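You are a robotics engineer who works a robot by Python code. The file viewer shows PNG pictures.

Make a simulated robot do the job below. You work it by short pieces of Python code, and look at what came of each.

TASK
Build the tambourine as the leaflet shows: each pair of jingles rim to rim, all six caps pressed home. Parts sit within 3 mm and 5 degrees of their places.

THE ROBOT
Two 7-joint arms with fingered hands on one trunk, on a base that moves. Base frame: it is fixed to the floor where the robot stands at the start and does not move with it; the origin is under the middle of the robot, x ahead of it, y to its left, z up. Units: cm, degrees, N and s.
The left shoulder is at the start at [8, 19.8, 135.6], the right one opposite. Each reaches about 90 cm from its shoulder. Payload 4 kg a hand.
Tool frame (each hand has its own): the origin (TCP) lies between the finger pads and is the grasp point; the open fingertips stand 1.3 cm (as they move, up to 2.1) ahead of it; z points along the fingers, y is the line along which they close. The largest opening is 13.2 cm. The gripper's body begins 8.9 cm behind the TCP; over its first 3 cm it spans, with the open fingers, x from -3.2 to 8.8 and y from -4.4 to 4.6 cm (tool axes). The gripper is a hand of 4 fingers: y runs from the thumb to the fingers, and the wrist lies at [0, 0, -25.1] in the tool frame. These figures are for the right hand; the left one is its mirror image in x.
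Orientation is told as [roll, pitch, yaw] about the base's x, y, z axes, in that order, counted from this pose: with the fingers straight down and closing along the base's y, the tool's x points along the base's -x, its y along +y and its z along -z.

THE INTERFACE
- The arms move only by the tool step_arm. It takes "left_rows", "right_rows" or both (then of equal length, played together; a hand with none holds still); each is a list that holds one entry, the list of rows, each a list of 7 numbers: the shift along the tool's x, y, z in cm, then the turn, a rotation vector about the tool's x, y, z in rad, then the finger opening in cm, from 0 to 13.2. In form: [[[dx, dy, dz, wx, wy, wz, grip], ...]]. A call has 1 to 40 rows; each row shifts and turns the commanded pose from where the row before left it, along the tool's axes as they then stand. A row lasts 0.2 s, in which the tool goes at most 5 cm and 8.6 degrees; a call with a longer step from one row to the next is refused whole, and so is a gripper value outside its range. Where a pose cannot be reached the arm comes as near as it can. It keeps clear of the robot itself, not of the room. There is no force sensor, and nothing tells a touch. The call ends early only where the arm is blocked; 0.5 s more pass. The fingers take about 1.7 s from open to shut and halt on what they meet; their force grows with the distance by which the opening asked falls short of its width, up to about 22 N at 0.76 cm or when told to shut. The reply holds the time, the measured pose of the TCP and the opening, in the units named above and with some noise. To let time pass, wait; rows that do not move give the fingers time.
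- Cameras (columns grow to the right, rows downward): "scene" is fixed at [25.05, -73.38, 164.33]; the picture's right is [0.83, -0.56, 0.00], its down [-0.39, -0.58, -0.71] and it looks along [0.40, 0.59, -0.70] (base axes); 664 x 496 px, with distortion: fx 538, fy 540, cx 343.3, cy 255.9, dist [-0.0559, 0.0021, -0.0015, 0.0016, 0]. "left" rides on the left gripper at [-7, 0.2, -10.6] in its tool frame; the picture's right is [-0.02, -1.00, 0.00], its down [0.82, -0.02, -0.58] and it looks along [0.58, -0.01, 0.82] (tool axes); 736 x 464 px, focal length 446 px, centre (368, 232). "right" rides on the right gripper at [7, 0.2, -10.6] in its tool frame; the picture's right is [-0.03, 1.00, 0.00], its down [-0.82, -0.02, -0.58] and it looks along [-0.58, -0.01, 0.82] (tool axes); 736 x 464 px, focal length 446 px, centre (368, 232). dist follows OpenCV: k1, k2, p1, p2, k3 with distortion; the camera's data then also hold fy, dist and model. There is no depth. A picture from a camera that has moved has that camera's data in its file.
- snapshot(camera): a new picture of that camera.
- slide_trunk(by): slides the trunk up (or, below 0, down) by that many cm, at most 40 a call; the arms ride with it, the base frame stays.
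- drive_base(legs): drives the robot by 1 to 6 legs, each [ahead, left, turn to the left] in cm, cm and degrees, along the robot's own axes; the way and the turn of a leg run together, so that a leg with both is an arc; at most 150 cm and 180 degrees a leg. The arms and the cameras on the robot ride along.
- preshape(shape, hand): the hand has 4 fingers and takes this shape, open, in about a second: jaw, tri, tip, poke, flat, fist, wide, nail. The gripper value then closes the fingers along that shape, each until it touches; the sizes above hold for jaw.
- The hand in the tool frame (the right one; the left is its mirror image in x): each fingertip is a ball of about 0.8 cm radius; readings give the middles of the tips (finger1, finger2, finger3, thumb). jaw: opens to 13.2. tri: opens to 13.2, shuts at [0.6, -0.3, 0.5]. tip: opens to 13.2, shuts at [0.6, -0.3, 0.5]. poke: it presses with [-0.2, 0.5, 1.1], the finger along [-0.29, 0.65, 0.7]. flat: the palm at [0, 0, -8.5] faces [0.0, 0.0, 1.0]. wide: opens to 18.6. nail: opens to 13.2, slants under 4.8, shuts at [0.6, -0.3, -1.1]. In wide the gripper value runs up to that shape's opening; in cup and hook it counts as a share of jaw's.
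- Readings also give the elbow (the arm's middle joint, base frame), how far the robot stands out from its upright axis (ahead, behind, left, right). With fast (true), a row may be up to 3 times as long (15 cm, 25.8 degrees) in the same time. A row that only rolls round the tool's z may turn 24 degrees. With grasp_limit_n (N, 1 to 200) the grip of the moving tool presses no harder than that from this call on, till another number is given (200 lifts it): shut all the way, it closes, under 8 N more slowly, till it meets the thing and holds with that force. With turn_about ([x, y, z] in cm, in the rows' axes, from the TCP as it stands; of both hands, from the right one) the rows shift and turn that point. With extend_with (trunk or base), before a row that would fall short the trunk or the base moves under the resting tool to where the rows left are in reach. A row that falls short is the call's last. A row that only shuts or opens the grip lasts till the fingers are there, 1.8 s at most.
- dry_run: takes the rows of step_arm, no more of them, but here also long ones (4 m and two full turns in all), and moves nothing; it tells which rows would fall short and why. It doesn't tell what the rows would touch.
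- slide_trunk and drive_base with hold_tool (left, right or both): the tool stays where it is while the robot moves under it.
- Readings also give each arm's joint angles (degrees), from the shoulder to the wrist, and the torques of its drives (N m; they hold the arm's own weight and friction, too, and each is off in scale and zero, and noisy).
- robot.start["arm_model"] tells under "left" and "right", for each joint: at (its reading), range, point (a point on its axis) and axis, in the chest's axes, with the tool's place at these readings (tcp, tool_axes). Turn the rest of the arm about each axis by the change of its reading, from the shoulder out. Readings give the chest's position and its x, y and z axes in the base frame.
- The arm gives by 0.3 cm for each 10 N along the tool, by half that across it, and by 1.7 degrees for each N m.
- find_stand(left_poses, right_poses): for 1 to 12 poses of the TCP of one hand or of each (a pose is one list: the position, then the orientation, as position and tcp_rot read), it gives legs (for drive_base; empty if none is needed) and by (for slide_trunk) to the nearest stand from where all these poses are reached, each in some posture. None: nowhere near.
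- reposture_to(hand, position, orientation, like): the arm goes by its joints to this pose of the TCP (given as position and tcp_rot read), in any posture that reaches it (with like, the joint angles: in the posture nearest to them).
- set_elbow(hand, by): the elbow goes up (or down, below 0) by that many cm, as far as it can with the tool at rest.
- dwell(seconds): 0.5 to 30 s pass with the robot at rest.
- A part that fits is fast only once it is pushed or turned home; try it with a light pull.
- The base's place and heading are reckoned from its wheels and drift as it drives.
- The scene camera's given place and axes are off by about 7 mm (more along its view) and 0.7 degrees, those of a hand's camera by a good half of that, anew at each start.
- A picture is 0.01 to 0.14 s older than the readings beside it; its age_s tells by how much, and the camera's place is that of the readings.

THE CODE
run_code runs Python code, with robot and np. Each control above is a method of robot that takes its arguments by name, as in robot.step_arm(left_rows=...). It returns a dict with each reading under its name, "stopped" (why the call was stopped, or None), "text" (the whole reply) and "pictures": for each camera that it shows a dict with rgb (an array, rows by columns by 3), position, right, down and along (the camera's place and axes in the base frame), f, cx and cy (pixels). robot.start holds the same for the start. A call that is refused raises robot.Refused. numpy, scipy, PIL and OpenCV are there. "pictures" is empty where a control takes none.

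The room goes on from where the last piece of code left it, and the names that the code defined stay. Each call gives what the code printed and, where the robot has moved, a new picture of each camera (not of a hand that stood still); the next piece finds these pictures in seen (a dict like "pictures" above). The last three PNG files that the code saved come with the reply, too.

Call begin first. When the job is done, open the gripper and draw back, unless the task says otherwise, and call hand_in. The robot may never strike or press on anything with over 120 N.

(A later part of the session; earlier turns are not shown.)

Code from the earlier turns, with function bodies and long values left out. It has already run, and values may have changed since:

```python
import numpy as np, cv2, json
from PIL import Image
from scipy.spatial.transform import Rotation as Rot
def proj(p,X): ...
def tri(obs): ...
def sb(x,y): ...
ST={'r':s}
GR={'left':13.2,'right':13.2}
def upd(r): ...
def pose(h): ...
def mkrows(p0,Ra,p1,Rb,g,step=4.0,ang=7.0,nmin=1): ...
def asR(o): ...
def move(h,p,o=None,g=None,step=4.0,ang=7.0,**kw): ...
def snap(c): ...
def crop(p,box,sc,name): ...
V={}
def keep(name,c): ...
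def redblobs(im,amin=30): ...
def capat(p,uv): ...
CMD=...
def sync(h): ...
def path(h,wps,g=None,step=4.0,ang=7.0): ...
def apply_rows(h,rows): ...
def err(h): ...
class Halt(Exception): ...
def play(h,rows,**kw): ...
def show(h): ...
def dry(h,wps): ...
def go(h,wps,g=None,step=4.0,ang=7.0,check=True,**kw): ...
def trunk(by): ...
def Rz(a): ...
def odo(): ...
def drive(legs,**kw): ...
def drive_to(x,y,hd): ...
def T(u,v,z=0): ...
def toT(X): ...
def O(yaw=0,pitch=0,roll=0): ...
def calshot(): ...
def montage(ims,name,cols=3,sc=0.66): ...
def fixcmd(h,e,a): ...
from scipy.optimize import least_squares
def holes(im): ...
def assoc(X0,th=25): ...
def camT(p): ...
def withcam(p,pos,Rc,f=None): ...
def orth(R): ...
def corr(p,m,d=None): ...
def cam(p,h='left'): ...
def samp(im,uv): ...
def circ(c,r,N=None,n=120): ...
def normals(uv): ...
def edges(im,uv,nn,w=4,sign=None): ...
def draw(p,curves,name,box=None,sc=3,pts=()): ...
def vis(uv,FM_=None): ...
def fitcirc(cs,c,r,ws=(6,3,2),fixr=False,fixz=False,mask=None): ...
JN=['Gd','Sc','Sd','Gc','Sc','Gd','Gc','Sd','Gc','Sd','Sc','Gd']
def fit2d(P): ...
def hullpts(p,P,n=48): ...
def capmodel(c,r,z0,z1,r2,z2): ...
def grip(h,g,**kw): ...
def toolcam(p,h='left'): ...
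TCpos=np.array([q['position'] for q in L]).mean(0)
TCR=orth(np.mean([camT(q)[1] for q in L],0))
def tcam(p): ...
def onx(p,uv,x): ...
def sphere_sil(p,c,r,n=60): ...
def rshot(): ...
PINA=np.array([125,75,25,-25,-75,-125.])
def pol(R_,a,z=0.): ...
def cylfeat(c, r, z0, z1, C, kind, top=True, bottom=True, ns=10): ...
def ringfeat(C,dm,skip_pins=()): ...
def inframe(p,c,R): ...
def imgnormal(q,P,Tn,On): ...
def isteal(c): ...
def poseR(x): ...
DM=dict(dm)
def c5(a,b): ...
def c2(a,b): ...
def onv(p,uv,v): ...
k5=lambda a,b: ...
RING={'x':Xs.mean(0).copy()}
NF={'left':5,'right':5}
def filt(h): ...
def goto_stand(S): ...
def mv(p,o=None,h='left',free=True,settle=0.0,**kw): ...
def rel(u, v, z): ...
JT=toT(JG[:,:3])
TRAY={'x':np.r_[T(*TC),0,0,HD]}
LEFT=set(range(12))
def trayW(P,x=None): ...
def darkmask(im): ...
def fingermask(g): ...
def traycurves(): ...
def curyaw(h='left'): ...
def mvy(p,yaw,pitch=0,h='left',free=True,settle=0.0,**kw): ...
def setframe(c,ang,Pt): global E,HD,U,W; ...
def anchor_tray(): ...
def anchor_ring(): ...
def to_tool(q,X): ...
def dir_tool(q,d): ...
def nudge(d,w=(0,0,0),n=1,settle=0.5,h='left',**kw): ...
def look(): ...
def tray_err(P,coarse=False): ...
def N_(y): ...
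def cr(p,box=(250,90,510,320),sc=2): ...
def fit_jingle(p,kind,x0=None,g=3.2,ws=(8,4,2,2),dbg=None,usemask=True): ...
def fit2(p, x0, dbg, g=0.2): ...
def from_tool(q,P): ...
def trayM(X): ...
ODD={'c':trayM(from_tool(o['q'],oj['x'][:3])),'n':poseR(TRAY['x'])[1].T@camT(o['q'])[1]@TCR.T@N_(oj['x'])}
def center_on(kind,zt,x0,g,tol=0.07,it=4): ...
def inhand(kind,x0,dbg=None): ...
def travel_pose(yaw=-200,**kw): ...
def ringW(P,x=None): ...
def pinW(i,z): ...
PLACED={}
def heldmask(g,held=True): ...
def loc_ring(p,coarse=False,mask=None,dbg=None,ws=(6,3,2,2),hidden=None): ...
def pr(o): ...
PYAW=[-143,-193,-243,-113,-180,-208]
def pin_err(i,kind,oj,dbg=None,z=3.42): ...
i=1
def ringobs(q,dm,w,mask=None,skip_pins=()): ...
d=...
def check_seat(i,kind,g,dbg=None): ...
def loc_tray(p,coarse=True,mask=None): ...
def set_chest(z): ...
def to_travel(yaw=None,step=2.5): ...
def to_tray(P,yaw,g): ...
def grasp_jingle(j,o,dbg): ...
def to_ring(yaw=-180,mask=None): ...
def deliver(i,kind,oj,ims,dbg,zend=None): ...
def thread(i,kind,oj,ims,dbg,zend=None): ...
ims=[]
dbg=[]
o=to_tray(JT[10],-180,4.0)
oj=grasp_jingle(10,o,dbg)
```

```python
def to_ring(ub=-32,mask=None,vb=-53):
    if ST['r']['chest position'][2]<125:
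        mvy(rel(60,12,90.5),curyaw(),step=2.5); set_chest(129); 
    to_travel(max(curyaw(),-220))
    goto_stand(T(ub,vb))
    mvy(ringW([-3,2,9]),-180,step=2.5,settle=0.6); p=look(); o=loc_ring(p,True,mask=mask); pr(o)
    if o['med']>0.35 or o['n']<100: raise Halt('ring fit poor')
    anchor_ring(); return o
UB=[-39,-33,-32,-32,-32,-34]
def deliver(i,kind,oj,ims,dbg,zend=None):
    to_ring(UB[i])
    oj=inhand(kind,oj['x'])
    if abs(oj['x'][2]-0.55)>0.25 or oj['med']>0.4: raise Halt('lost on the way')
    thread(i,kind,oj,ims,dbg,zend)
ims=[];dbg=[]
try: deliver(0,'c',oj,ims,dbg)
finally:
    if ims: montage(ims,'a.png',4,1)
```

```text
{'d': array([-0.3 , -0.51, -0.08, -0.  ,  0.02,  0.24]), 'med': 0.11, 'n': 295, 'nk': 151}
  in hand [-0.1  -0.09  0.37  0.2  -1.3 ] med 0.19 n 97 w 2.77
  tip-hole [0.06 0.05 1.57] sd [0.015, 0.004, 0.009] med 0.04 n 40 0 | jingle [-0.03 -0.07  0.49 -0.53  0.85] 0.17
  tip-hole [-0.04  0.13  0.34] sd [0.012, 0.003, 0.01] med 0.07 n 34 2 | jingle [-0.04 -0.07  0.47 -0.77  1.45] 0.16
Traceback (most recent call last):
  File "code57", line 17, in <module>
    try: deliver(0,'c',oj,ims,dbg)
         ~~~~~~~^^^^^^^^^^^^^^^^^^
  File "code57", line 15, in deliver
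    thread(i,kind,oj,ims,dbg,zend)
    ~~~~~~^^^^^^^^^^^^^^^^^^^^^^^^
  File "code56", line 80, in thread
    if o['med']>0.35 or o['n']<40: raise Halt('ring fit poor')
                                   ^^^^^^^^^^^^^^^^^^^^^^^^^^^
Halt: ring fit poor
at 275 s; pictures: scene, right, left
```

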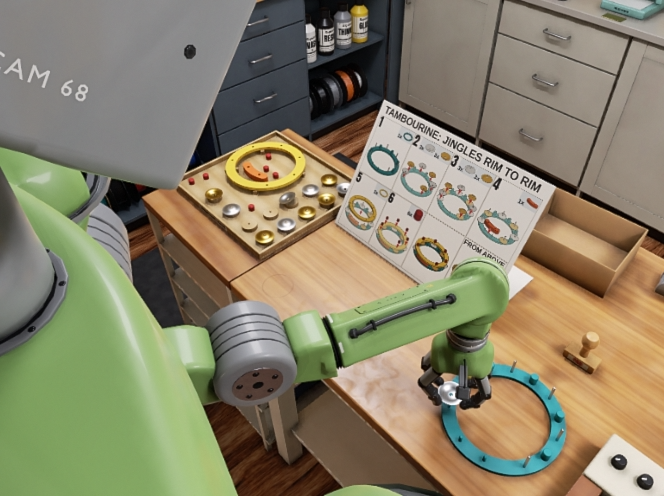

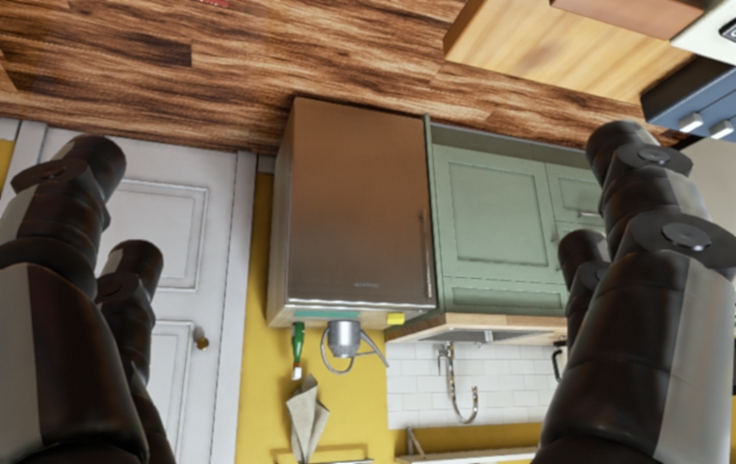

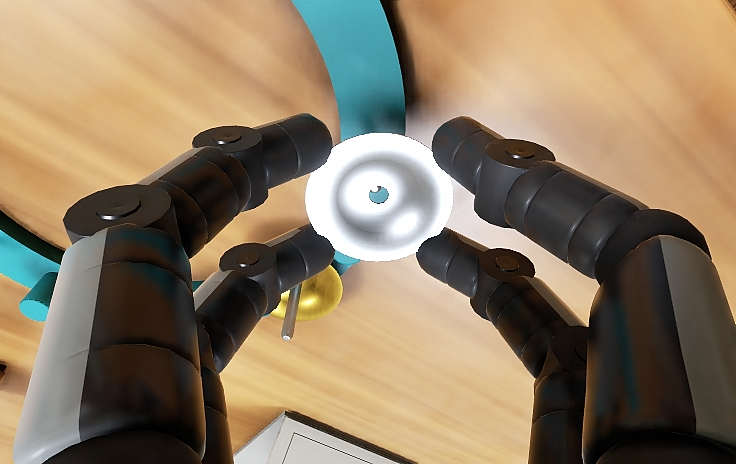

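```python
def segf(im):
    f=im.astype(int); m=((f.max(2)<95)|((f.max(2)-f.min(2)<22)&(f.max(2)<150))).astype(np.uint8)
    m=cv2.morphologyEx(m,cv2.MORPH_OPEN,np.ones((11,11),np.uint8)); return m
def tightmask(g):
    q=tcam(V['jaw3.2']); M=np.zeros((464,736),np.uint8); y=g/2+0.8
    k1=np.interp(g,[0,3.2,5.5,13.2],[2.4,3.85,4.75,7.6]); k2=np.interp(g,[0,3.2,5.5,13.2],[3.9,4.65,5.3,6.8]); z1=np.interp(g,[0,3.2,13.2],[-0.9,-1.15,-1.7])
    def hull(P): cv2.fillConvexPoly(M,cv2.convexHull(np.clip(proj(q,P),-3000,3000).astype(np.int32)),1)
    for a in(-1.8,1.8):
        for b in(-1,1):
            ch=[((a,b*y,0.5),0.88),((a,b*k1,z1),0.95),((a,b*k2,-4.4),1.1),((a,b*k2*0.78,-7.5),1.2)]
            for (c0,r0),(c1,r1) in zip(ch[:-1],ch[1:]): hull(np.vstack([sphere_sil(q,c0,r0),sphere_sil(q,c1,r1)]))
            for c,r_ in (((a,b*k1,z1),0.95),((a,b*k2,-4.4),1.0)):
                hull(np.vstack([circ(np.array(c)+[s_,0,0],r_,np.array([1.,0,0]),24) for s_ in(-0.95,0.95)]))
    return M
def heldmask(g,held=True):
    M=tightmask(g)
    if held:
        q=tcam(V['jaw3.2']); cv2.fillConvexPoly(M,cv2.convexHull(proj(q,np.vstack([circ([0,0,0.55],2.36),circ([0,0,0.0],1.5)])).astype(np.int32)),1)
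    return M
def ringobs(q,dm,w,mask=None,skip_pins=(),mask_low=None):
    P,Tn,On,K=ringfeat(q['position'],dm,skip_pins); im=q['rgb']
    front=((P-q['position'])@q['along'])>3
    P=P.copy(); P[~front]=q['position']+q['along']*10
    uv,nn=imgnormal(q,P,Tn,On)
    wall=((proj(q,P-[0,0,dm['th']])-uv)*nn).sum(1)
    e1,g1=edges(im,uv,nn,w,sign=(0.8,-0.15,-0.45)); e2,g2=edges(im,uv,nn,w,sign=(0,-0.7,-0.7)); e3,g3=edges(im,uv,nn,w,sign=(0,0.7,0.7)); e4,g4=edges(im,uv,nn,w)
    e=e4.copy(); g=g4.copy()
    A=(K==0)&(wall<0); B=(K==0)&(wall>1.5)
    e[A]=e1[A]; g[A]=g1[A]; e[B]=e2[B]; g[B]=g2[B]; g[(K==0)&~A&~B]=0
    co=samp(im,(uv+(w+1.5)*nn)[None])[0]; woodb=(co[:,0]>co[:,2]+8)&(co[:,0]>90)
    Q=(K==2)&~woodb; e[Q]=e3[Q]; g[Q]=g3[Q]; Q3=(K==3)|((K==2)&woodb); e[Q3]=e1[Q3]; g[Q3]=g1[Q3]
    ci=samp(im,(e-2.5*nn)[None])[0]; co=samp(im,(e+2.5*nn)[None])[0]
    ok=front&(g>7); wood=(co[:,0]>co[:,2]+8)&(co[:,0]>70)
    ok&=np.where(K<4,isteal(ci)|((K==2)&(ci[:,1]>ci[:,0]+15)),(isteal(co)&(co[:,1]>80))|(wood&(g>10)))
    ok&=np.where(A|Q3,wood,True); ok&=np.where(Q,isteal(co)&(co[:,1]>70),True); ok&=np.where(B,ci[:,1]>75,True)
    if mask is not None: ok&=vis(uv,mask)
    if mask_low is not None: ok&=vis(uv,mask_low)|(P[:,2]>1.25)
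    return P,e,nn,ok,K
def loc_ring(p,coarse=False,mask=None,dbg=None,ws=(6,3,2,2),hidden=None):
    q=cam(p); im=p['rgb']; x=RING['x'].copy(); x[2]=80.7; x[3:5]=0
    mask=heldmask(2.7) if mask is None else mask
    if coarse:
        tl=isteal(im.astype(float)).astype(float); a=np.arange(0,360,2.)
        Pin=np.vstack([pol(r_,a) for r_ in(8.2,8.7,9.8,10.3)]); Pout=np.vstack([pol(r_,a,-0.3) for r_ in(7.3,7.7,10.8,11.2)]); best=(-1e9,None)
        def sc(P,y):
            uv=proj(q,ringW(P,y)); u=uv[:,0].round().astype(int); v=uv[:,1].round().astype(int); ok=(u>=0)&(u<736)&(v>=0)&(v<464)&(((ringW(P,y)-q['position'])@q['along'])>3); return tl[v[ok],u[ok]].sum()
        for dx in np.arange(-3,3.01,0.12):
            for dy in np.arange(-3,3.01,0.12):
                y=x+[dx,dy,0,0,0,0]; s_=sc(Pin,y)-sc(Pout,y)
                if s_>best[0]: best=(s_,y)
        x=best[1]; ws=(10,8)+tuple(ws)
    xp=x.copy()
    for w in ws:
        qq=inframe(q,*poseR(x)); M=np.zeros_like(mask); M2=mask.copy()
        for i in PLACED:
            if ((pol(9.24,PINA[i],0.55)-qq['position'])@qq['along'])>5: cv2.fillConvexPoly(M,cv2.convexHull(np.clip(proj(qq,np.vstack([circ(pol(9.24,PINA[i],0.55),2.33),circ(pol(9.24,PINA[i],1.1),1.0)])),-3000,3000).astype(np.int32)),1)
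        if hidden is not None: hidden(qq,M2)
        P,e,nn,ok,K=ringobs(qq,DM,w,M2,mask_low=M)
        def f(y): return np.r_[((proj(inframe(q,*poseR(y)),P[ok])-e[ok])*nn[ok]).sum(1),(y[2]-80.7)/0.1,y[3]/0.05,y[4]/0.05,(y[:2]-xp[:2])/1.0,(y[5]-xp[5])/(2 if coarse else 0.15)]
        so=least_squares(f,x,loss='soft_l1',f_scale=0.4); x=so.x
    d=x-RING['x']; RING['x']=x; C=np.linalg.inv(so.jac.T@so.jac)
    if dbg is not None:
        qq=inframe(q,*poseR(x)); I=draw(qq,[P[((P-qq['position'])@qq['along'])>3]]+[circ(pol(9.24,a_,3.42),0.14,n=10) for a_ in PINA],None,sc=2,pts=e[ok]); I[cv2.Canny(cv2.resize(M2,None,fx=2,fy=2)*255,50,100)>0]=(255,255,0); dbg.append(I)
    return dict(d=np.round(d,2),med=round(float(np.median(abs(so.fun))),2),n=int(ok.sum()),nk=int((ok&(K>0)).sum()),q=q,C=C)
dbg=[]; oj=inhand('c',np.r_[-0.03,-0.07,0.48,0,0]); d,o,o2=pin_err(0,'c',oj,dbg); Image.fromarray(dbg[0]).save('a.png')
```

```text
in hand [-0.04 -0.07  0.47 -0.76  1.46] med 0.16 n 104 w 2.83
  tip-hole [-0.03  0.13  0.36] sd [0.012, 0.003, 0.008] med 0.12 n 79 37 | jingle [-0.04 -0.07  0.47 -0.78  1.45] 0.16
at 275 s; pictures: a.png
```

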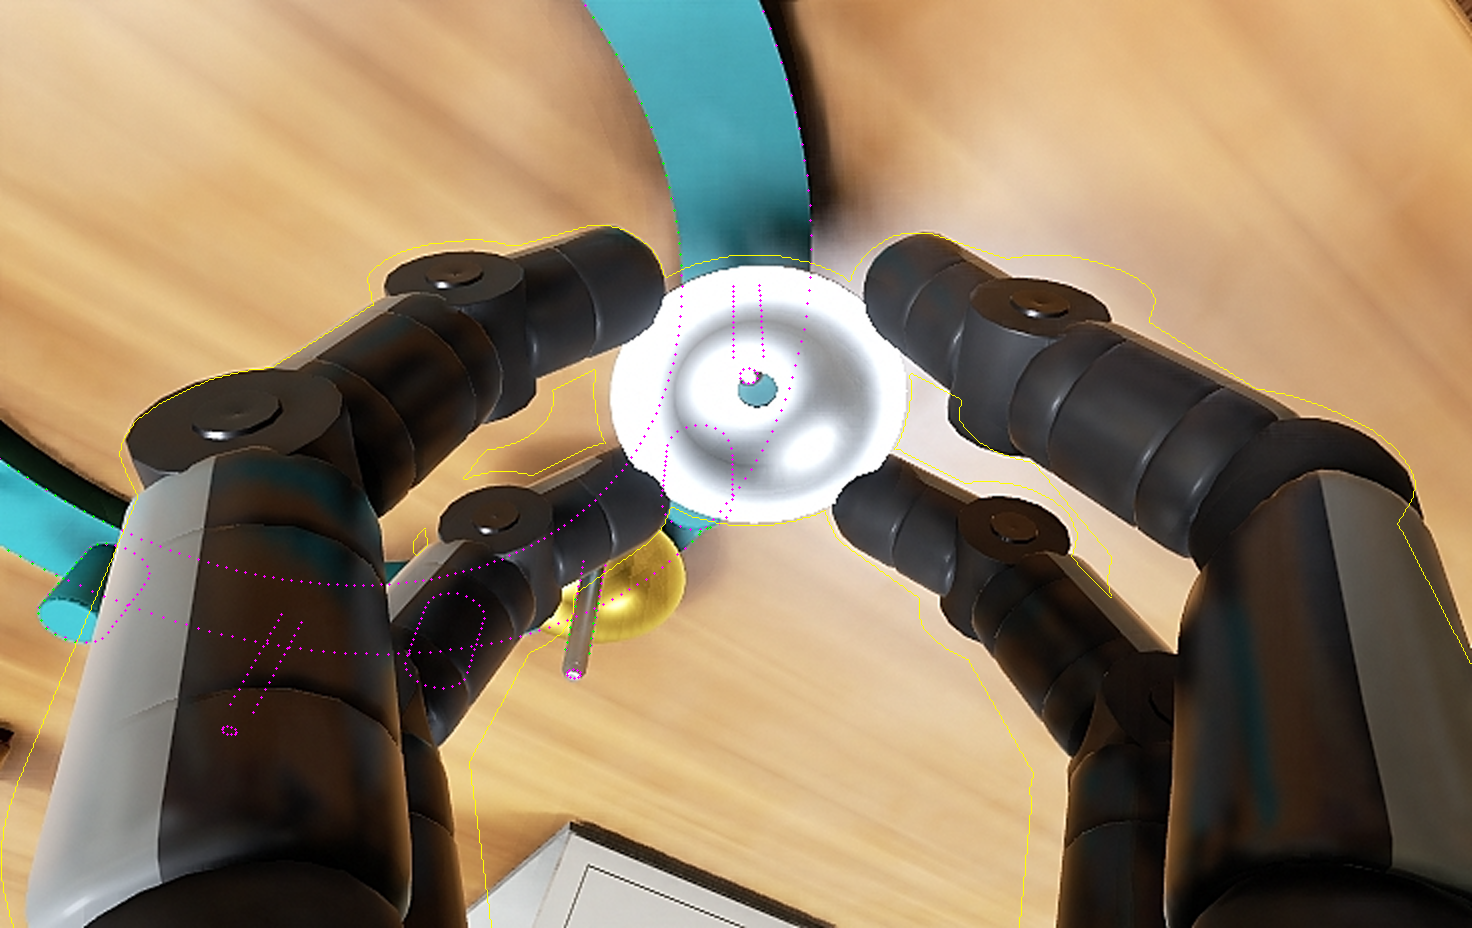

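```python
def depthfix(o):
    r_=o['x'][:3]-TCpos; s_=0.7*(0.015-o['x'][0])/r_[0]
    o=dict(o); o['hole']=o['hole']+s_*r_; return o
def thread(i,kind,oj,ims,dbg,zend=None,approach=True):
    if approach: mvy(pinW(i,3.42+1.05+1.5),PYAW[i],step=2.5,settle=0.5)
    d,o,o2=pin_err(i,kind,depthfix(oj))
    if o2['med']<0.2: oj=o2
    oj=depthfix(oj)
    if zend is None: zend=-3.1 if kind=='c' else -2.1
    for zt in [0.5,0.15,-0.25,-0.8]+([-1.55,-2.3,zend] if zend<-2.5 else [(zend-0.8)/2,zend]):
        if d[2]<zt: continue
        if o['med']>0.35 or o['n']<35: raise Halt('ring fit poor')
        if zt==-0.25:
            for k in range(4):
                if np.hypot(d[0],d[1])<0.08 or d[2]<-0.05: break
                nudge([d[0],d[1],d[2]-0.18]); d,o,o2=pin_err(i,kind,oj)
        nudge([d[0],d[1],d[2]-zt],n=2); d,o,o2=pin_err(i,kind,oj)
        if zt in(0.15,-0.25,-0.8,zend): ims.append(cr(V['tmp'],(280,110,480,290),1.8))
        if (np.abs(o2['x'][:3]-oj['x'][:3]).max()>0.25 or np.abs(o2['x'][3:]-oj['x'][3:]).max()>5) and d[2]>-1.2: raise Halt('moved in hand')
    grip('left',3.7); upd(robot.dwell(seconds=0.8))
    nudge([0,0,-1.5],n=3,settle=0); nudge([0,0,-3.0],n=3); X=check_seat(i,kind,3.7,dbg)
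def check_seat(i,kind,g,dbg=None):
    p=look(); PLACED[i]=kind; o=loc_ring(p,mask=tightmask(g))
    zr=0.52 if kind=='c' else 0.58
    t=to_tool(o['q'],pinW(i,zr)); o2=fit_jingle(p,kind,x0=np.r_[t,0,0],g=g,dbg=dbg,ws=(6,3,2))
    c,R=poseR(RING['x']); X=(from_tool(o['q'],o2['x'][:3])-c)@R-pol(9.24,PINA[i]); Nw=R.T@camT(o['q'])[1]@TCR.T@N_(o2['x'])
    print('  seat',i,kind,'rim centre rel pin foot',X,'tilt %.1f'%np.degrees(np.arccos(abs(Nw[2]))),'med',o2['med'],o2['n']); return X
ims=[];dbg=[]
try: thread(0,'c',oj,ims,dbg,approach=False)
finally:
    if ims: montage(ims,'a.png',4,1)
```

```text
tip-hole [-0.07  0.13  0.31] sd [0.012, 0.003, 0.008] med 0.13 n 79 37 | jingle [-0.04 -0.07  0.46 -0.81  1.45] 0.15
  tip-hole [-0.01 -0.05  0.17] sd [0.012, 0.003, 0.008] med 0.14 n 82 39 | jingle [-0.03 -0.08  0.51 -0.44  0.53] 0.16
  tip-hole [-0.03  0.02 -0.34] sd [0.011, 0.003, 0.007] med 0.14 n 81 42 | jingle [-0.04 -0.08  0.47 -0.87  1.27] 0.14
  tip-hole [ 0.04  0.02 -0.8 ] sd [0.013, 0.003, 0.009] med 0.15 n 85 46 | jingle [-0.04 -0.09  0.48 -0.52  0.9 ] 0.15
  tip-hole [-0.02  0.   -1.58] sd [0.014, 0.003, 0.009] med 0.13 n 83 50 | jingle [-0.04 -0.09  0.46 -0.45  1.73] 0.17
  tip-hole [ 0.01 -0.03 -2.24] sd [0.012, 0.003, 0.009] med 0.13 n 86 53 | jingle [-0.04 -0.08  0.48 -0.75  0.86] 0.18
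  tip-hole [-0.1  -0.03 -3.07] sd [0.01, 0.002, 0.008] med 0.11 n 93 56 | jingle [-0.04 -0.09  0.45 -0.88  1.49] 0.17
  seat 0 c rim centre rel pin foot [0.03 0.02 0.56] tilt 0.3 med 0.14 179
at 288 s; pictures: scene, left, a.png
```

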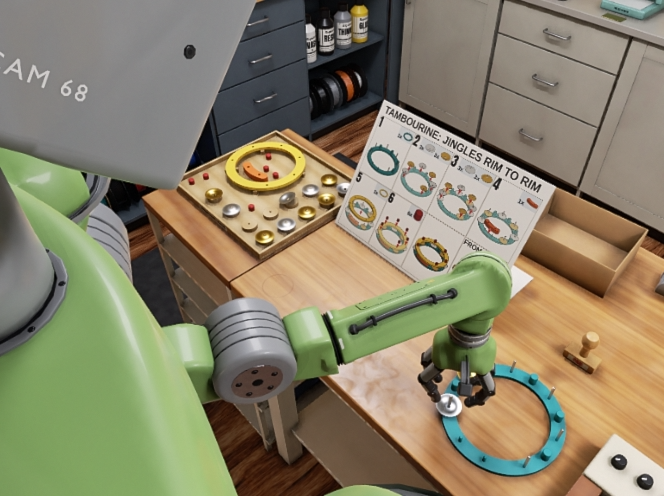

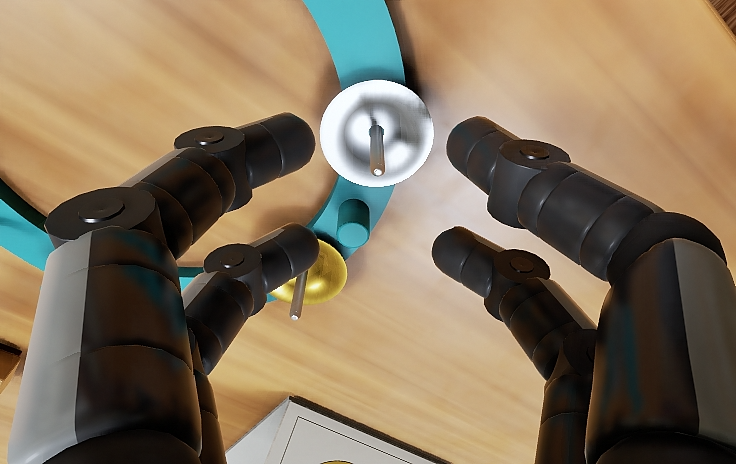

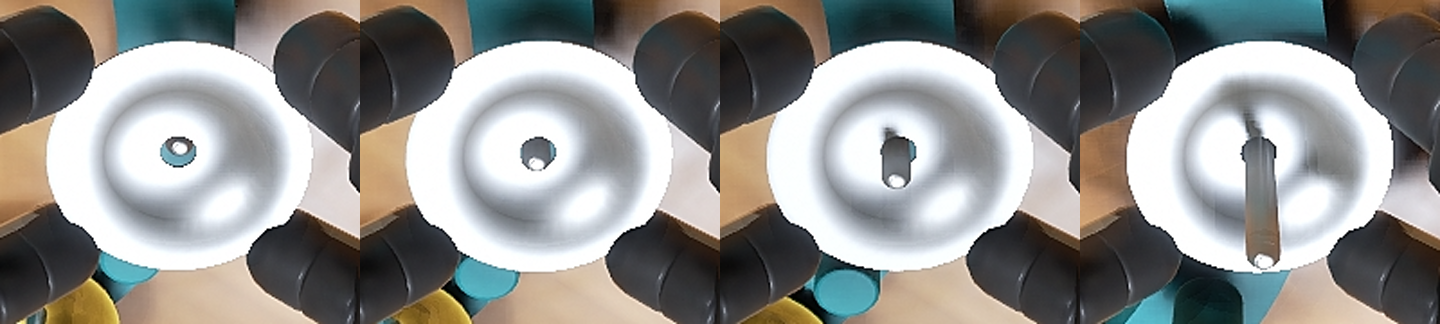

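```python
import io, contextlib
def job(j,yaw,i,g=4.0,zend=None):
    ims=[];dbg=[]; buf=io.StringIO(); global oj
    try:
        with contextlib.redirect_stdout(buf):
            o=to_tray(JT[j],yaw,g); oj=grasp_jingle(j,o,dbg); deliver(i,JN[j][1],oj,ims,dbg,zend)
    except Exception as e:
        print(buf.getvalue()); print('FAILED',repr(e))
        if dbg: Image.fromarray(np.hstack(dbg[-3:])).save('b.png')
    else:
        L=buf.getvalue().strip().split('\n'); print('\n'.join([l for l in L if 'd\':' in l]+[L[-2],L[-1]]))
    if ims: montage(ims,'a.png',4,1)
job(8,-180,5)
```

```text
{'d': array([-0.31,  1.38,  0.05,  0.03, -0.  ,  0.75]), 'med': 0.16, 'n': 373}
{'d': array([-0.24,  0.29, -0.03, -0.  ,  0.01,  0.31]), 'med': 0.11, 'n': 285, 'nk': 152}
  tip-hole [-0.02  0.04 -3.1 ] sd [0.009, 0.002, 0.008] med 0.09 n 165 77 | jingle [-0.01 -0.1   0.5   0.03 -0.21] 0.14
  seat 5 c rim centre rel pin foot [0.05 0.04 0.48] tilt 0.7 med 0.15 174
at 336 s; pictures: scene, right, left, a.png
```

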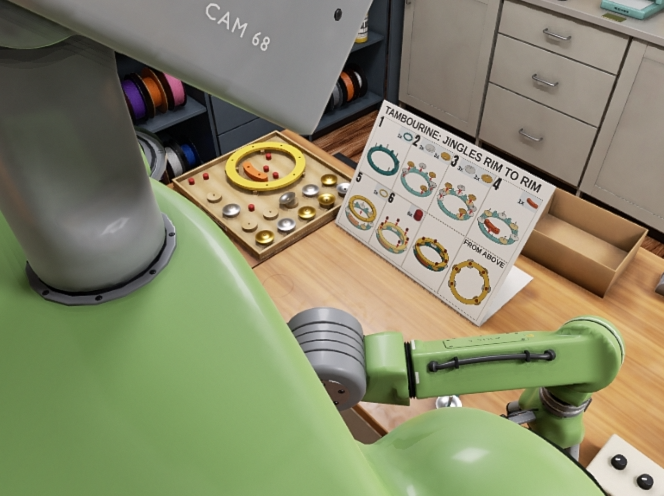

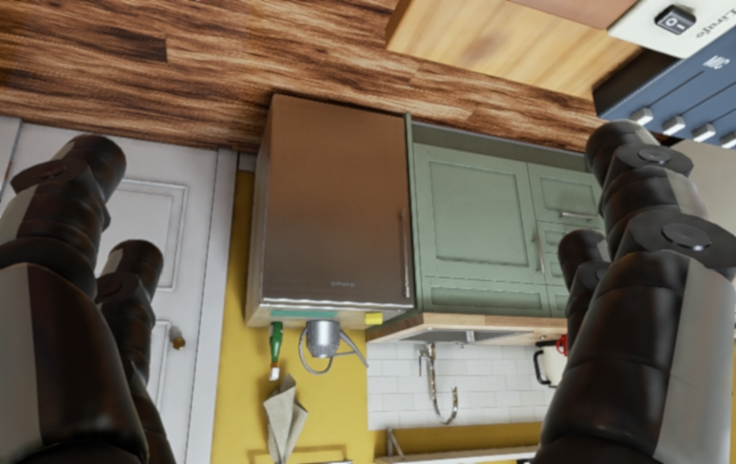

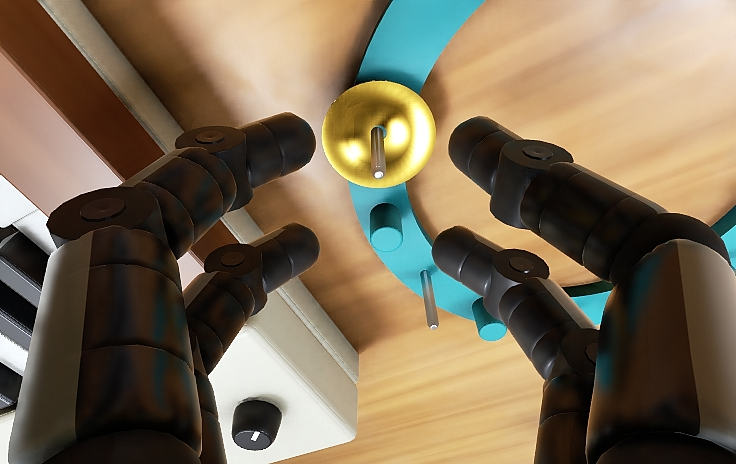

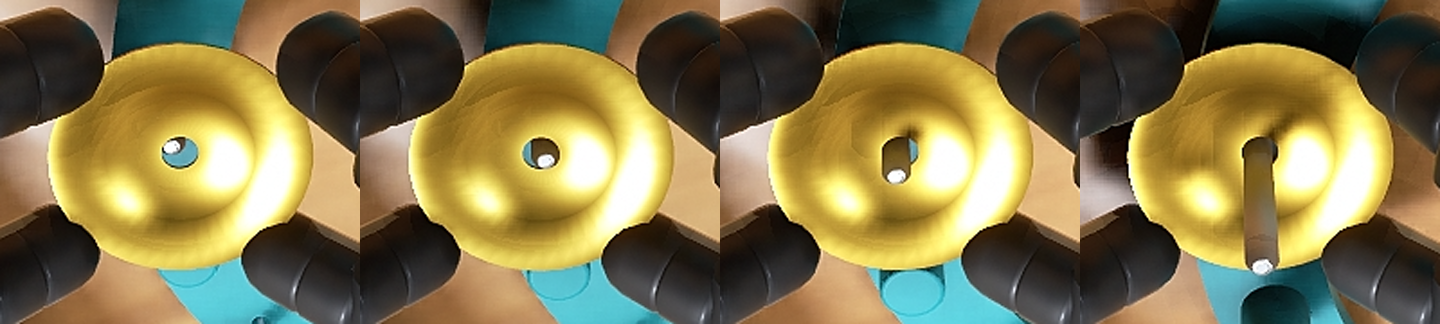

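```python
def to_tray(P,yaw,g):
    to_travel(yaw,step=4)
    if GR['left']!=g: grip('left',g)
    goto_stand(T(min(-30.8,P[0]-58),P[1]-22))
    if P[0]>30:
        go('left',[(T(26,max(P[1],10),100),None),(T(28,max(P[1],10),103),None)]); set_chest(117)
        mvy(T(29,max(P[1],10),90),yaw,settle=0.6); p=look(); o=loc_tray(p); pr(o)
        if o['med']>0.5 or o['n']<70: raise Halt('tray fit poor')
        anchor_tray()
    mvy(trayW(P)+[0,0,8 if P[0]<30 else 6],yaw,settle=0.6); p=look(); o=loc_tray(p,P[0]<=30); pr(o)
    if o['med']>0.5 or o['n']<70: raise Halt('tray fit poor')
    anchor_tray(); return o
def to_ring(ub=-32,mask=None,vb=-53):
    if ST['r']['chest position'][2]<125:
        mvy(T(28,max(10,toT(CMD['left'][0])[1]),90.5),curyaw(),step=2.5); set_chest(129)
    to_travel(max(curyaw(),-220))
    goto_stand(T(ub,vb))
    mvy(ringW([-3,2,9]),-180,step=2.5,settle=0.6); p=look(); o=loc_ring(p,True,mask=mask); pr(o)
    if o['med']>0.35 or o['n']<100: raise Halt('ring fit poor')
    anchor_ring(); return o
dbg=[]
o=to_tray(JT[3],-270,4.0); show('left')
```

```text
{'d': array([-0.14,  0.45, -0.04, -0.  ,  0.  ,  0.19]), 'med': 0.2, 'n': 342}
{'d': array([-0.01, -0.22,  0.08, -0.01,  0.02, -0.02]), 'med': 0.24, 'n': 293}
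left [76.34, 18.81, 88.23] [0.0, 0.0, 101.2] err [-0.04  0.08  0.11] [ 0.    0.   -0.09] grip 3.99 j [2.4, 27.5, 64.5, 18.4, 56.2, -142.9, -126.4] t 351.3
at 351 s; pictures: scene, right, left
```

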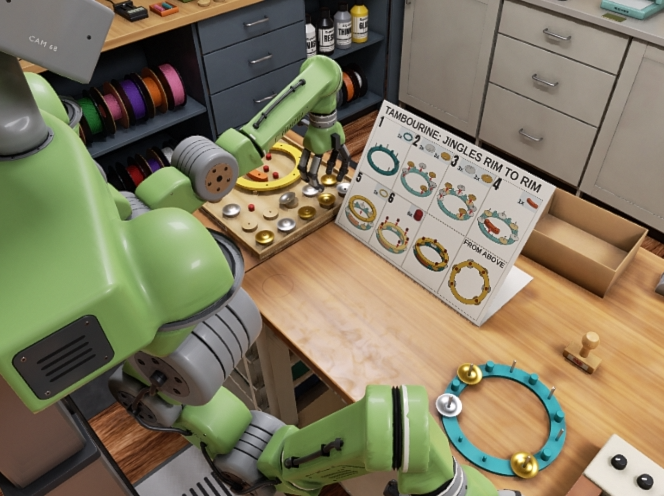

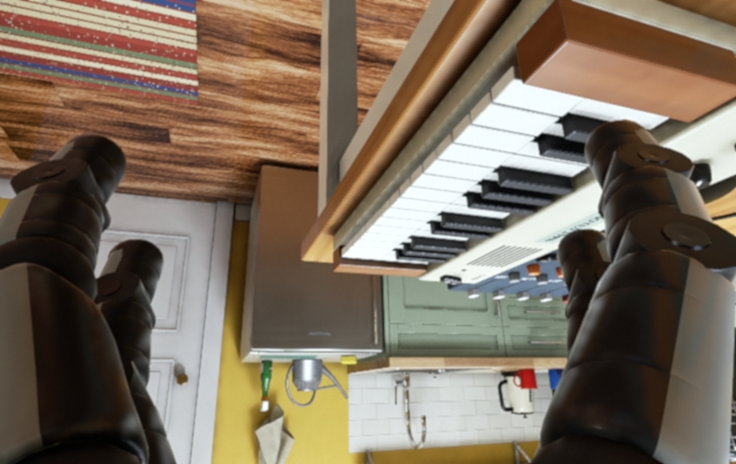

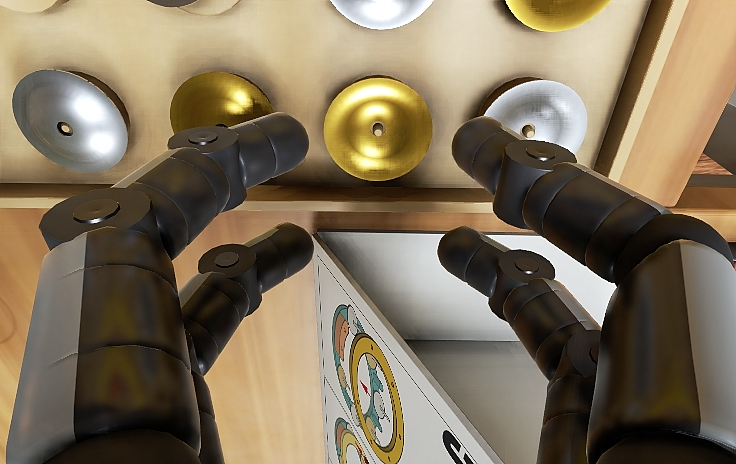

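```python
def job(j,yaw,i,g=4.0,zend=None,o=None):
    ims=[];dbg=[]; buf=io.StringIO(); global oj
    try:
        with contextlib.redirect_stdout(buf):
            if o is None: o=to_tray(JT[j],yaw,g)
            oj=grasp_jingle(j,o,dbg); deliver(i,JN[j][1],oj,ims,dbg,zend)
    except Exception as e:
        print(buf.getvalue()); print('FAILED',repr(e))
        if dbg: Image.fromarray(np.hstack(dbg[-3:])).save('b.png')
    else:
        L=buf.getvalue().strip().split('\n'); print('\n'.join([l for l in L if 'd\':' in l]+[L[-2],L[-1]]))
    if ims: montage(ims,'a.png',4,1)
job(3,-270,3,o=o)
```

```text
{'d': array([-0.18, -0.24, -0.07, -0.01,  0.02,  0.48]), 'med': 0.11, 'n': 239, 'nk': 130}
  tip-hole [ 0.01 -0.04 -3.05] sd [0.003, 0.001, 0.006] med 0.12 n 140 88 | jingle [-0.05 -0.02  0.55  0.62 -0.18] 0.19
  seat 3 c rim centre rel pin foot [ 0.   -0.04  0.55] tilt 0.4 med 0.14 180
at 393 s; pictures: scene, right, left, a.png
```

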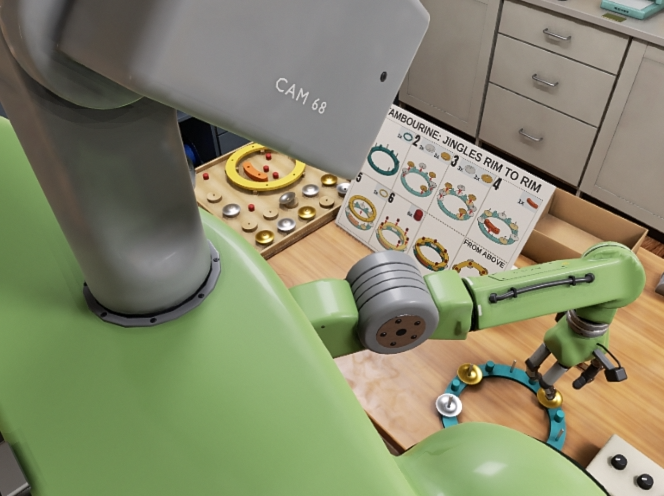

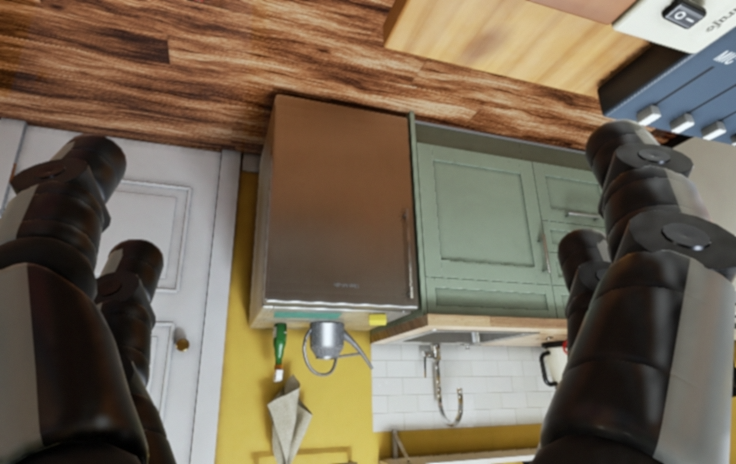

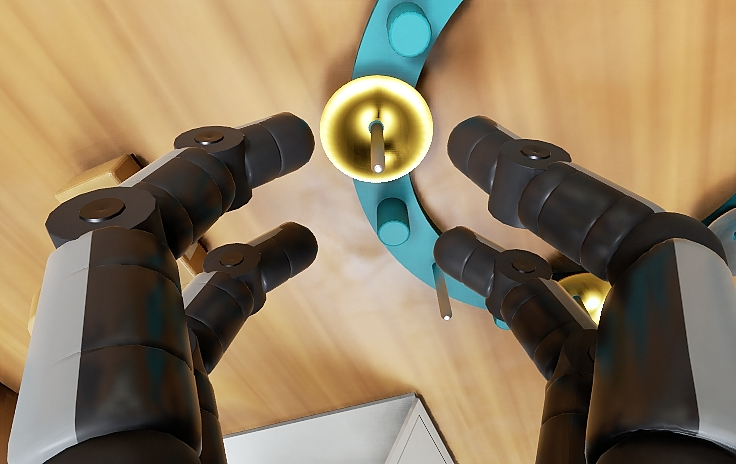

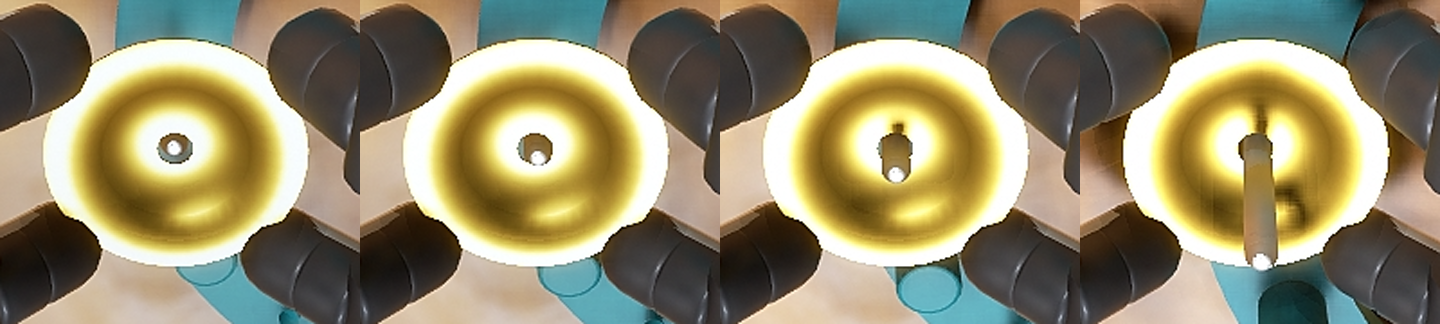

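```python
o=to_tray(JT[1],-270,3.9); show('left')
```

```text
{'d': array([ 0.48,  0.79,  0.08, -0.01,  0.04,  0.1 ]), 'med': 0.2, 'n': 279}
{'d': array([-0.16,  0.13,  0.04,  0.  , -0.06, -0.21]), 'med': 0.19, 'n': 201}
left [82.44, 20.41, 87.91] [-0.1, 0.0, 102.2] err [ 0.15 -0.   -0.18] [ 0.01 -0.07  0.2 ] grip 3.82 j [3.7, 55.0, 29.5, 18.8, 46.8, -129.5, -136.4] t 410.8
at 411 s; pictures: scene, right, left
```

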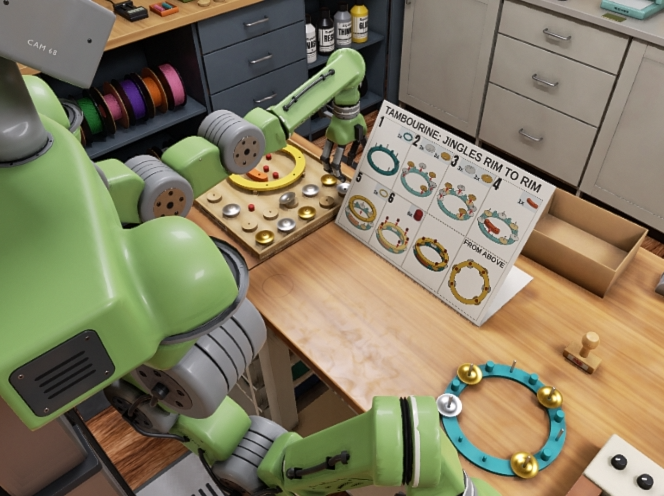

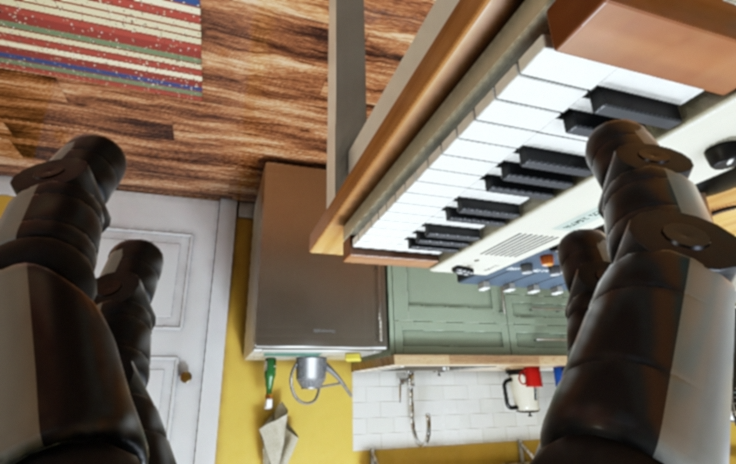

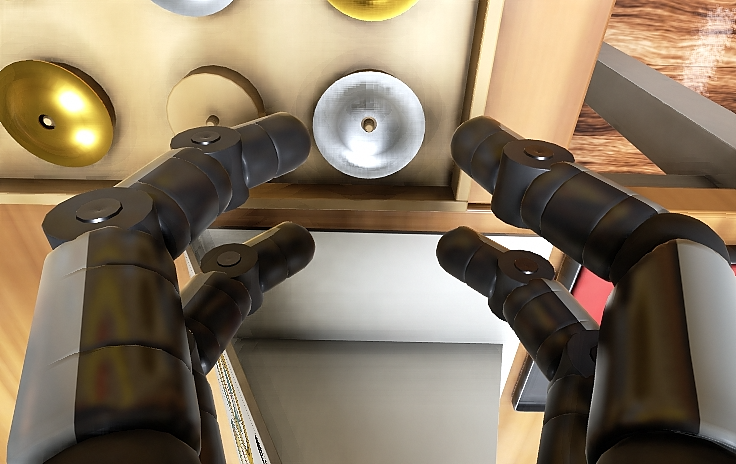

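```python
PYAW[4]=-177
job(1,-270,4,zend=-2.6,o=o)
```

```text
{'d': array([-0.05, -0.64, -0.08, -0.01,  0.  ,  0.26]), 'med': 0.13, 'n': 250, 'nk': 142}
  tip-hole [-0.04 -0.04 -2.5 ] sd [0.005, 0.002, 0.008] med 0.14 n 48 27 | jingle [ 0.04 -0.09  0.55  0.02 -0.91] 0.12
  seat 4 c rim centre rel pin foot [ 0.05 -0.02  0.55] tilt 0.2 med 0.09 180
at 451 s; pictures: scene, right, left, a.png
```

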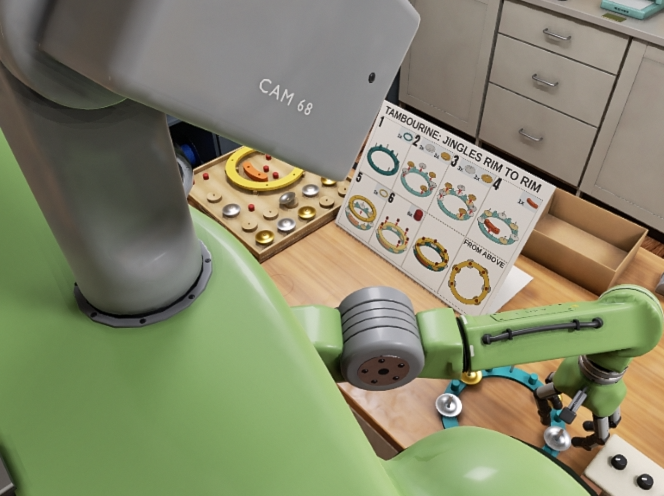

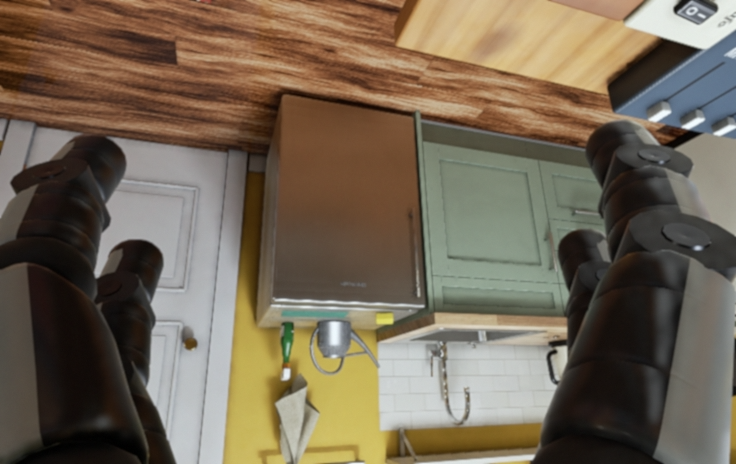

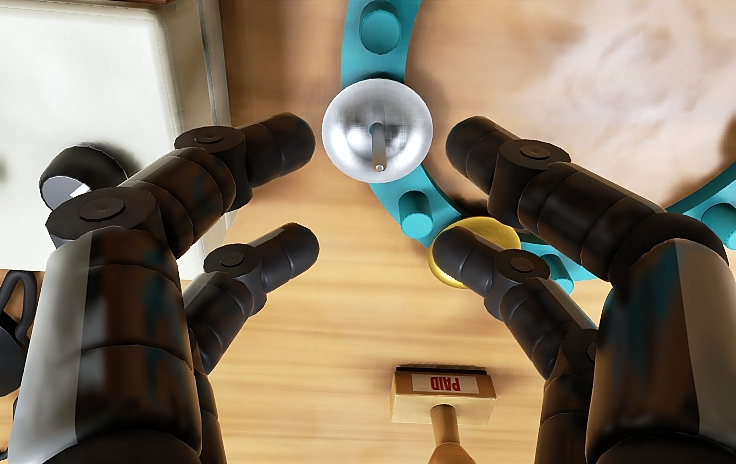

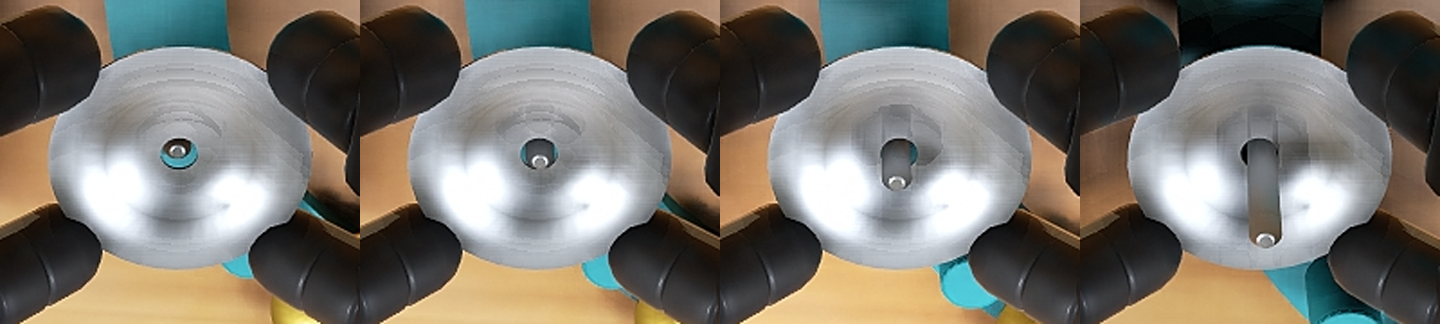

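```python
o=to_tray(ODD['c'],-222,3.9)
Rt=poseR(TRAY['x'])[1]; nW=Rt@ODD['n']; nW/=np.linalg.norm(nW); cW=trayW(ODD['c'])
def align(R,n):
    ax=np.cross(R[:,2],n); return Rot.from_rotvec(ax/np.linalg.norm(ax)*np.arcsin(np.linalg.norm(ax))).as_matrix()@R
Rg=align(O(-222),nW)
mv(cW-nW*4.0,Rg,settle=0.6,step=2); show('left')
p=look(); o=loc_tray(p,False); pr(o); t=to_tool(o['q'],trayW(ODD['c'])); print(t)
dbg=[]; oj=fit_jingle(p,'c',x0=np.r_[t,0,0],g=3.9,dbg=dbg,ws=(10,6,3,2)); print(oj); Image.fromarray(dbg[0]).save('a.png')
```

```text
{'d': array([-0.02,  0.74, -0.05, -0.  , -0.01,  0.43]), 'med': 0.19, 'n': 242}
left [66.36, 25.44, 86.1] [3.3, 19.7, 150.6] err [-0.02  0.13  0.01] [ 0.04  0.1  -0.24] grip 4.01 j [15.5, -5.3, 67.1, 43.1, 58.2, -118.4, -103.9] t 461.6
{'d': array([-0.12, -0.  ,  0.08, -0.05,  0.06, -0.02]), 'med': 0.33, 'n': 196}
[0.2  0.03 4.  ]
{'x': array([ 0.19,  0.01,  4.  , -0.24,  1.04]), 'hole': array([0.2 , 0.01, 4.48]), 'med': 0.17, 'n': 180}
at 462 s; pictures: scene, right, left, a.png
```

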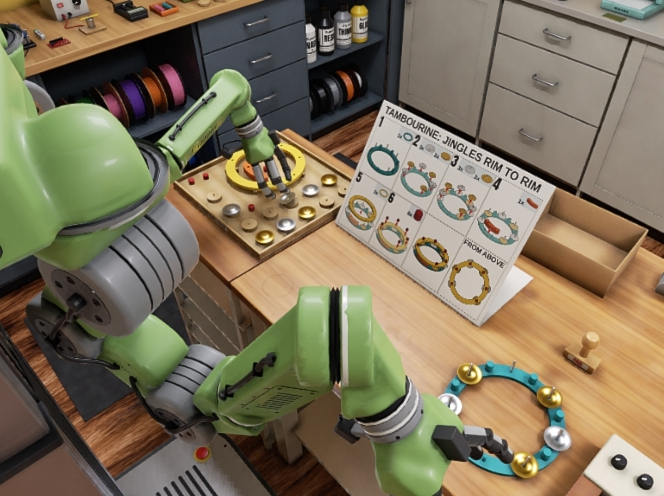

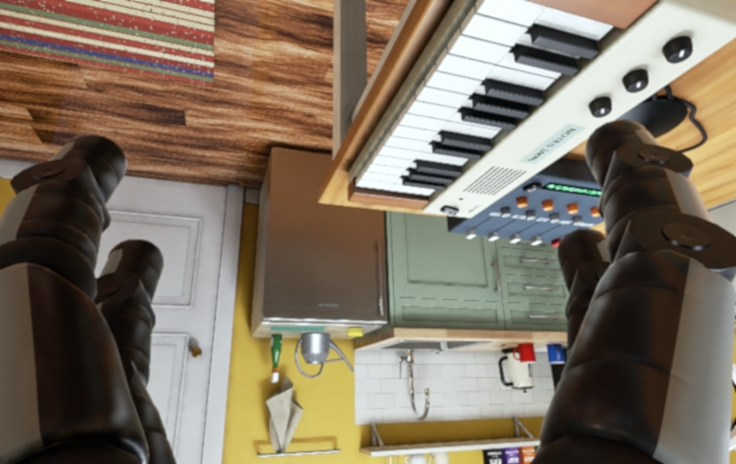

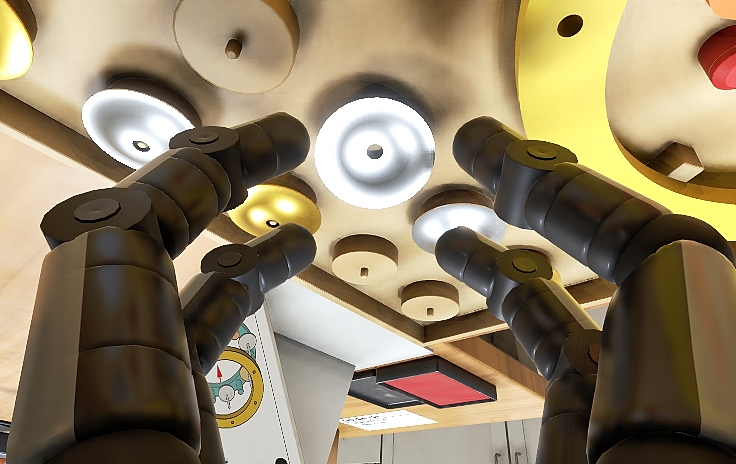

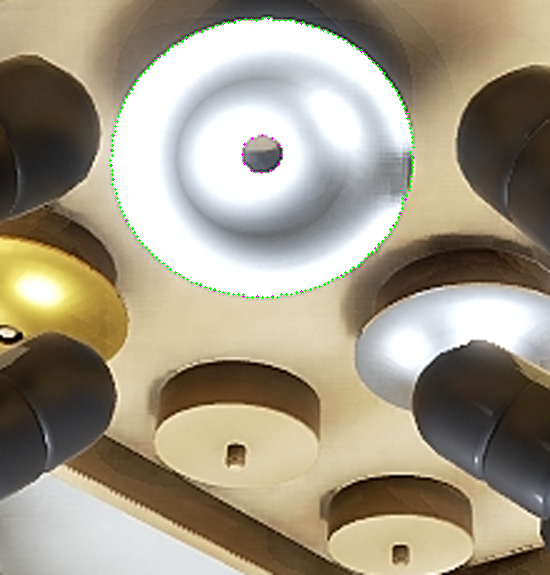

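```python
dbg=[]
nudge(oj['x'][:3]-[0,0,2.0]); oj=fit_jingle(look(),'c',x0=np.r_[0,0,2.0,0,0],g=3.9,ws=(12,6,3,2)); print(oj)
assert oj['med']<0.3
nudge(oj['x'][:3]-[0,0,0.8],n=3)
oj=center_on('c',0.55,np.r_[0,0,0.8,0,0],3.9,tol=0.08,it=5); print(oj)
assert np.abs(oj['x'][:3]-[0,0,0.55]).max()<0.12 and np.abs(oj['x'][3:]).max()<3
grip('left',3.2,grasp_limit_n=2); grip('left',2.6,grasp_limit_n=2); upd(robot.dwell(seconds=1.2))
oj=inhand('c',oj['x'],dbg)
assert abs(oj['x'][2]-0.55)<0.2 and np.abs(oj['x'][3:]).max()<5
nudge([0,0,-0.4],n=2); oj=inhand('c',oj['x'],dbg)
Image.fromarray(np.hstack(dbg)).save('a.png')
```

```text
{'x': array([-0.08,  0.01,  1.92, -0.1 ,  0.75]), 'hole': array([-0.07,  0.01,  2.41]), 'med': 0.18, 'n': 176}
  off [ 0.01 -0.04  0.39] 0.15
  off [-0.04  0.02 -0.02] 0.15
{'x': array([-0.04,  0.02,  0.53, -0.26,  0.64]), 'hole': array([-0.04,  0.03,  1.02]), 'med': 0.15, 'n': 180}
  in hand [-0.04 -0.08  0.53 -1.77  0.03] med 0.19 n 104 w 2.88
  in hand [-0.04 -0.08  0.54 -1.68  0.12] med 0.18 n 104 w 2.88
at 469 s; pictures: scene, left, a.png
```

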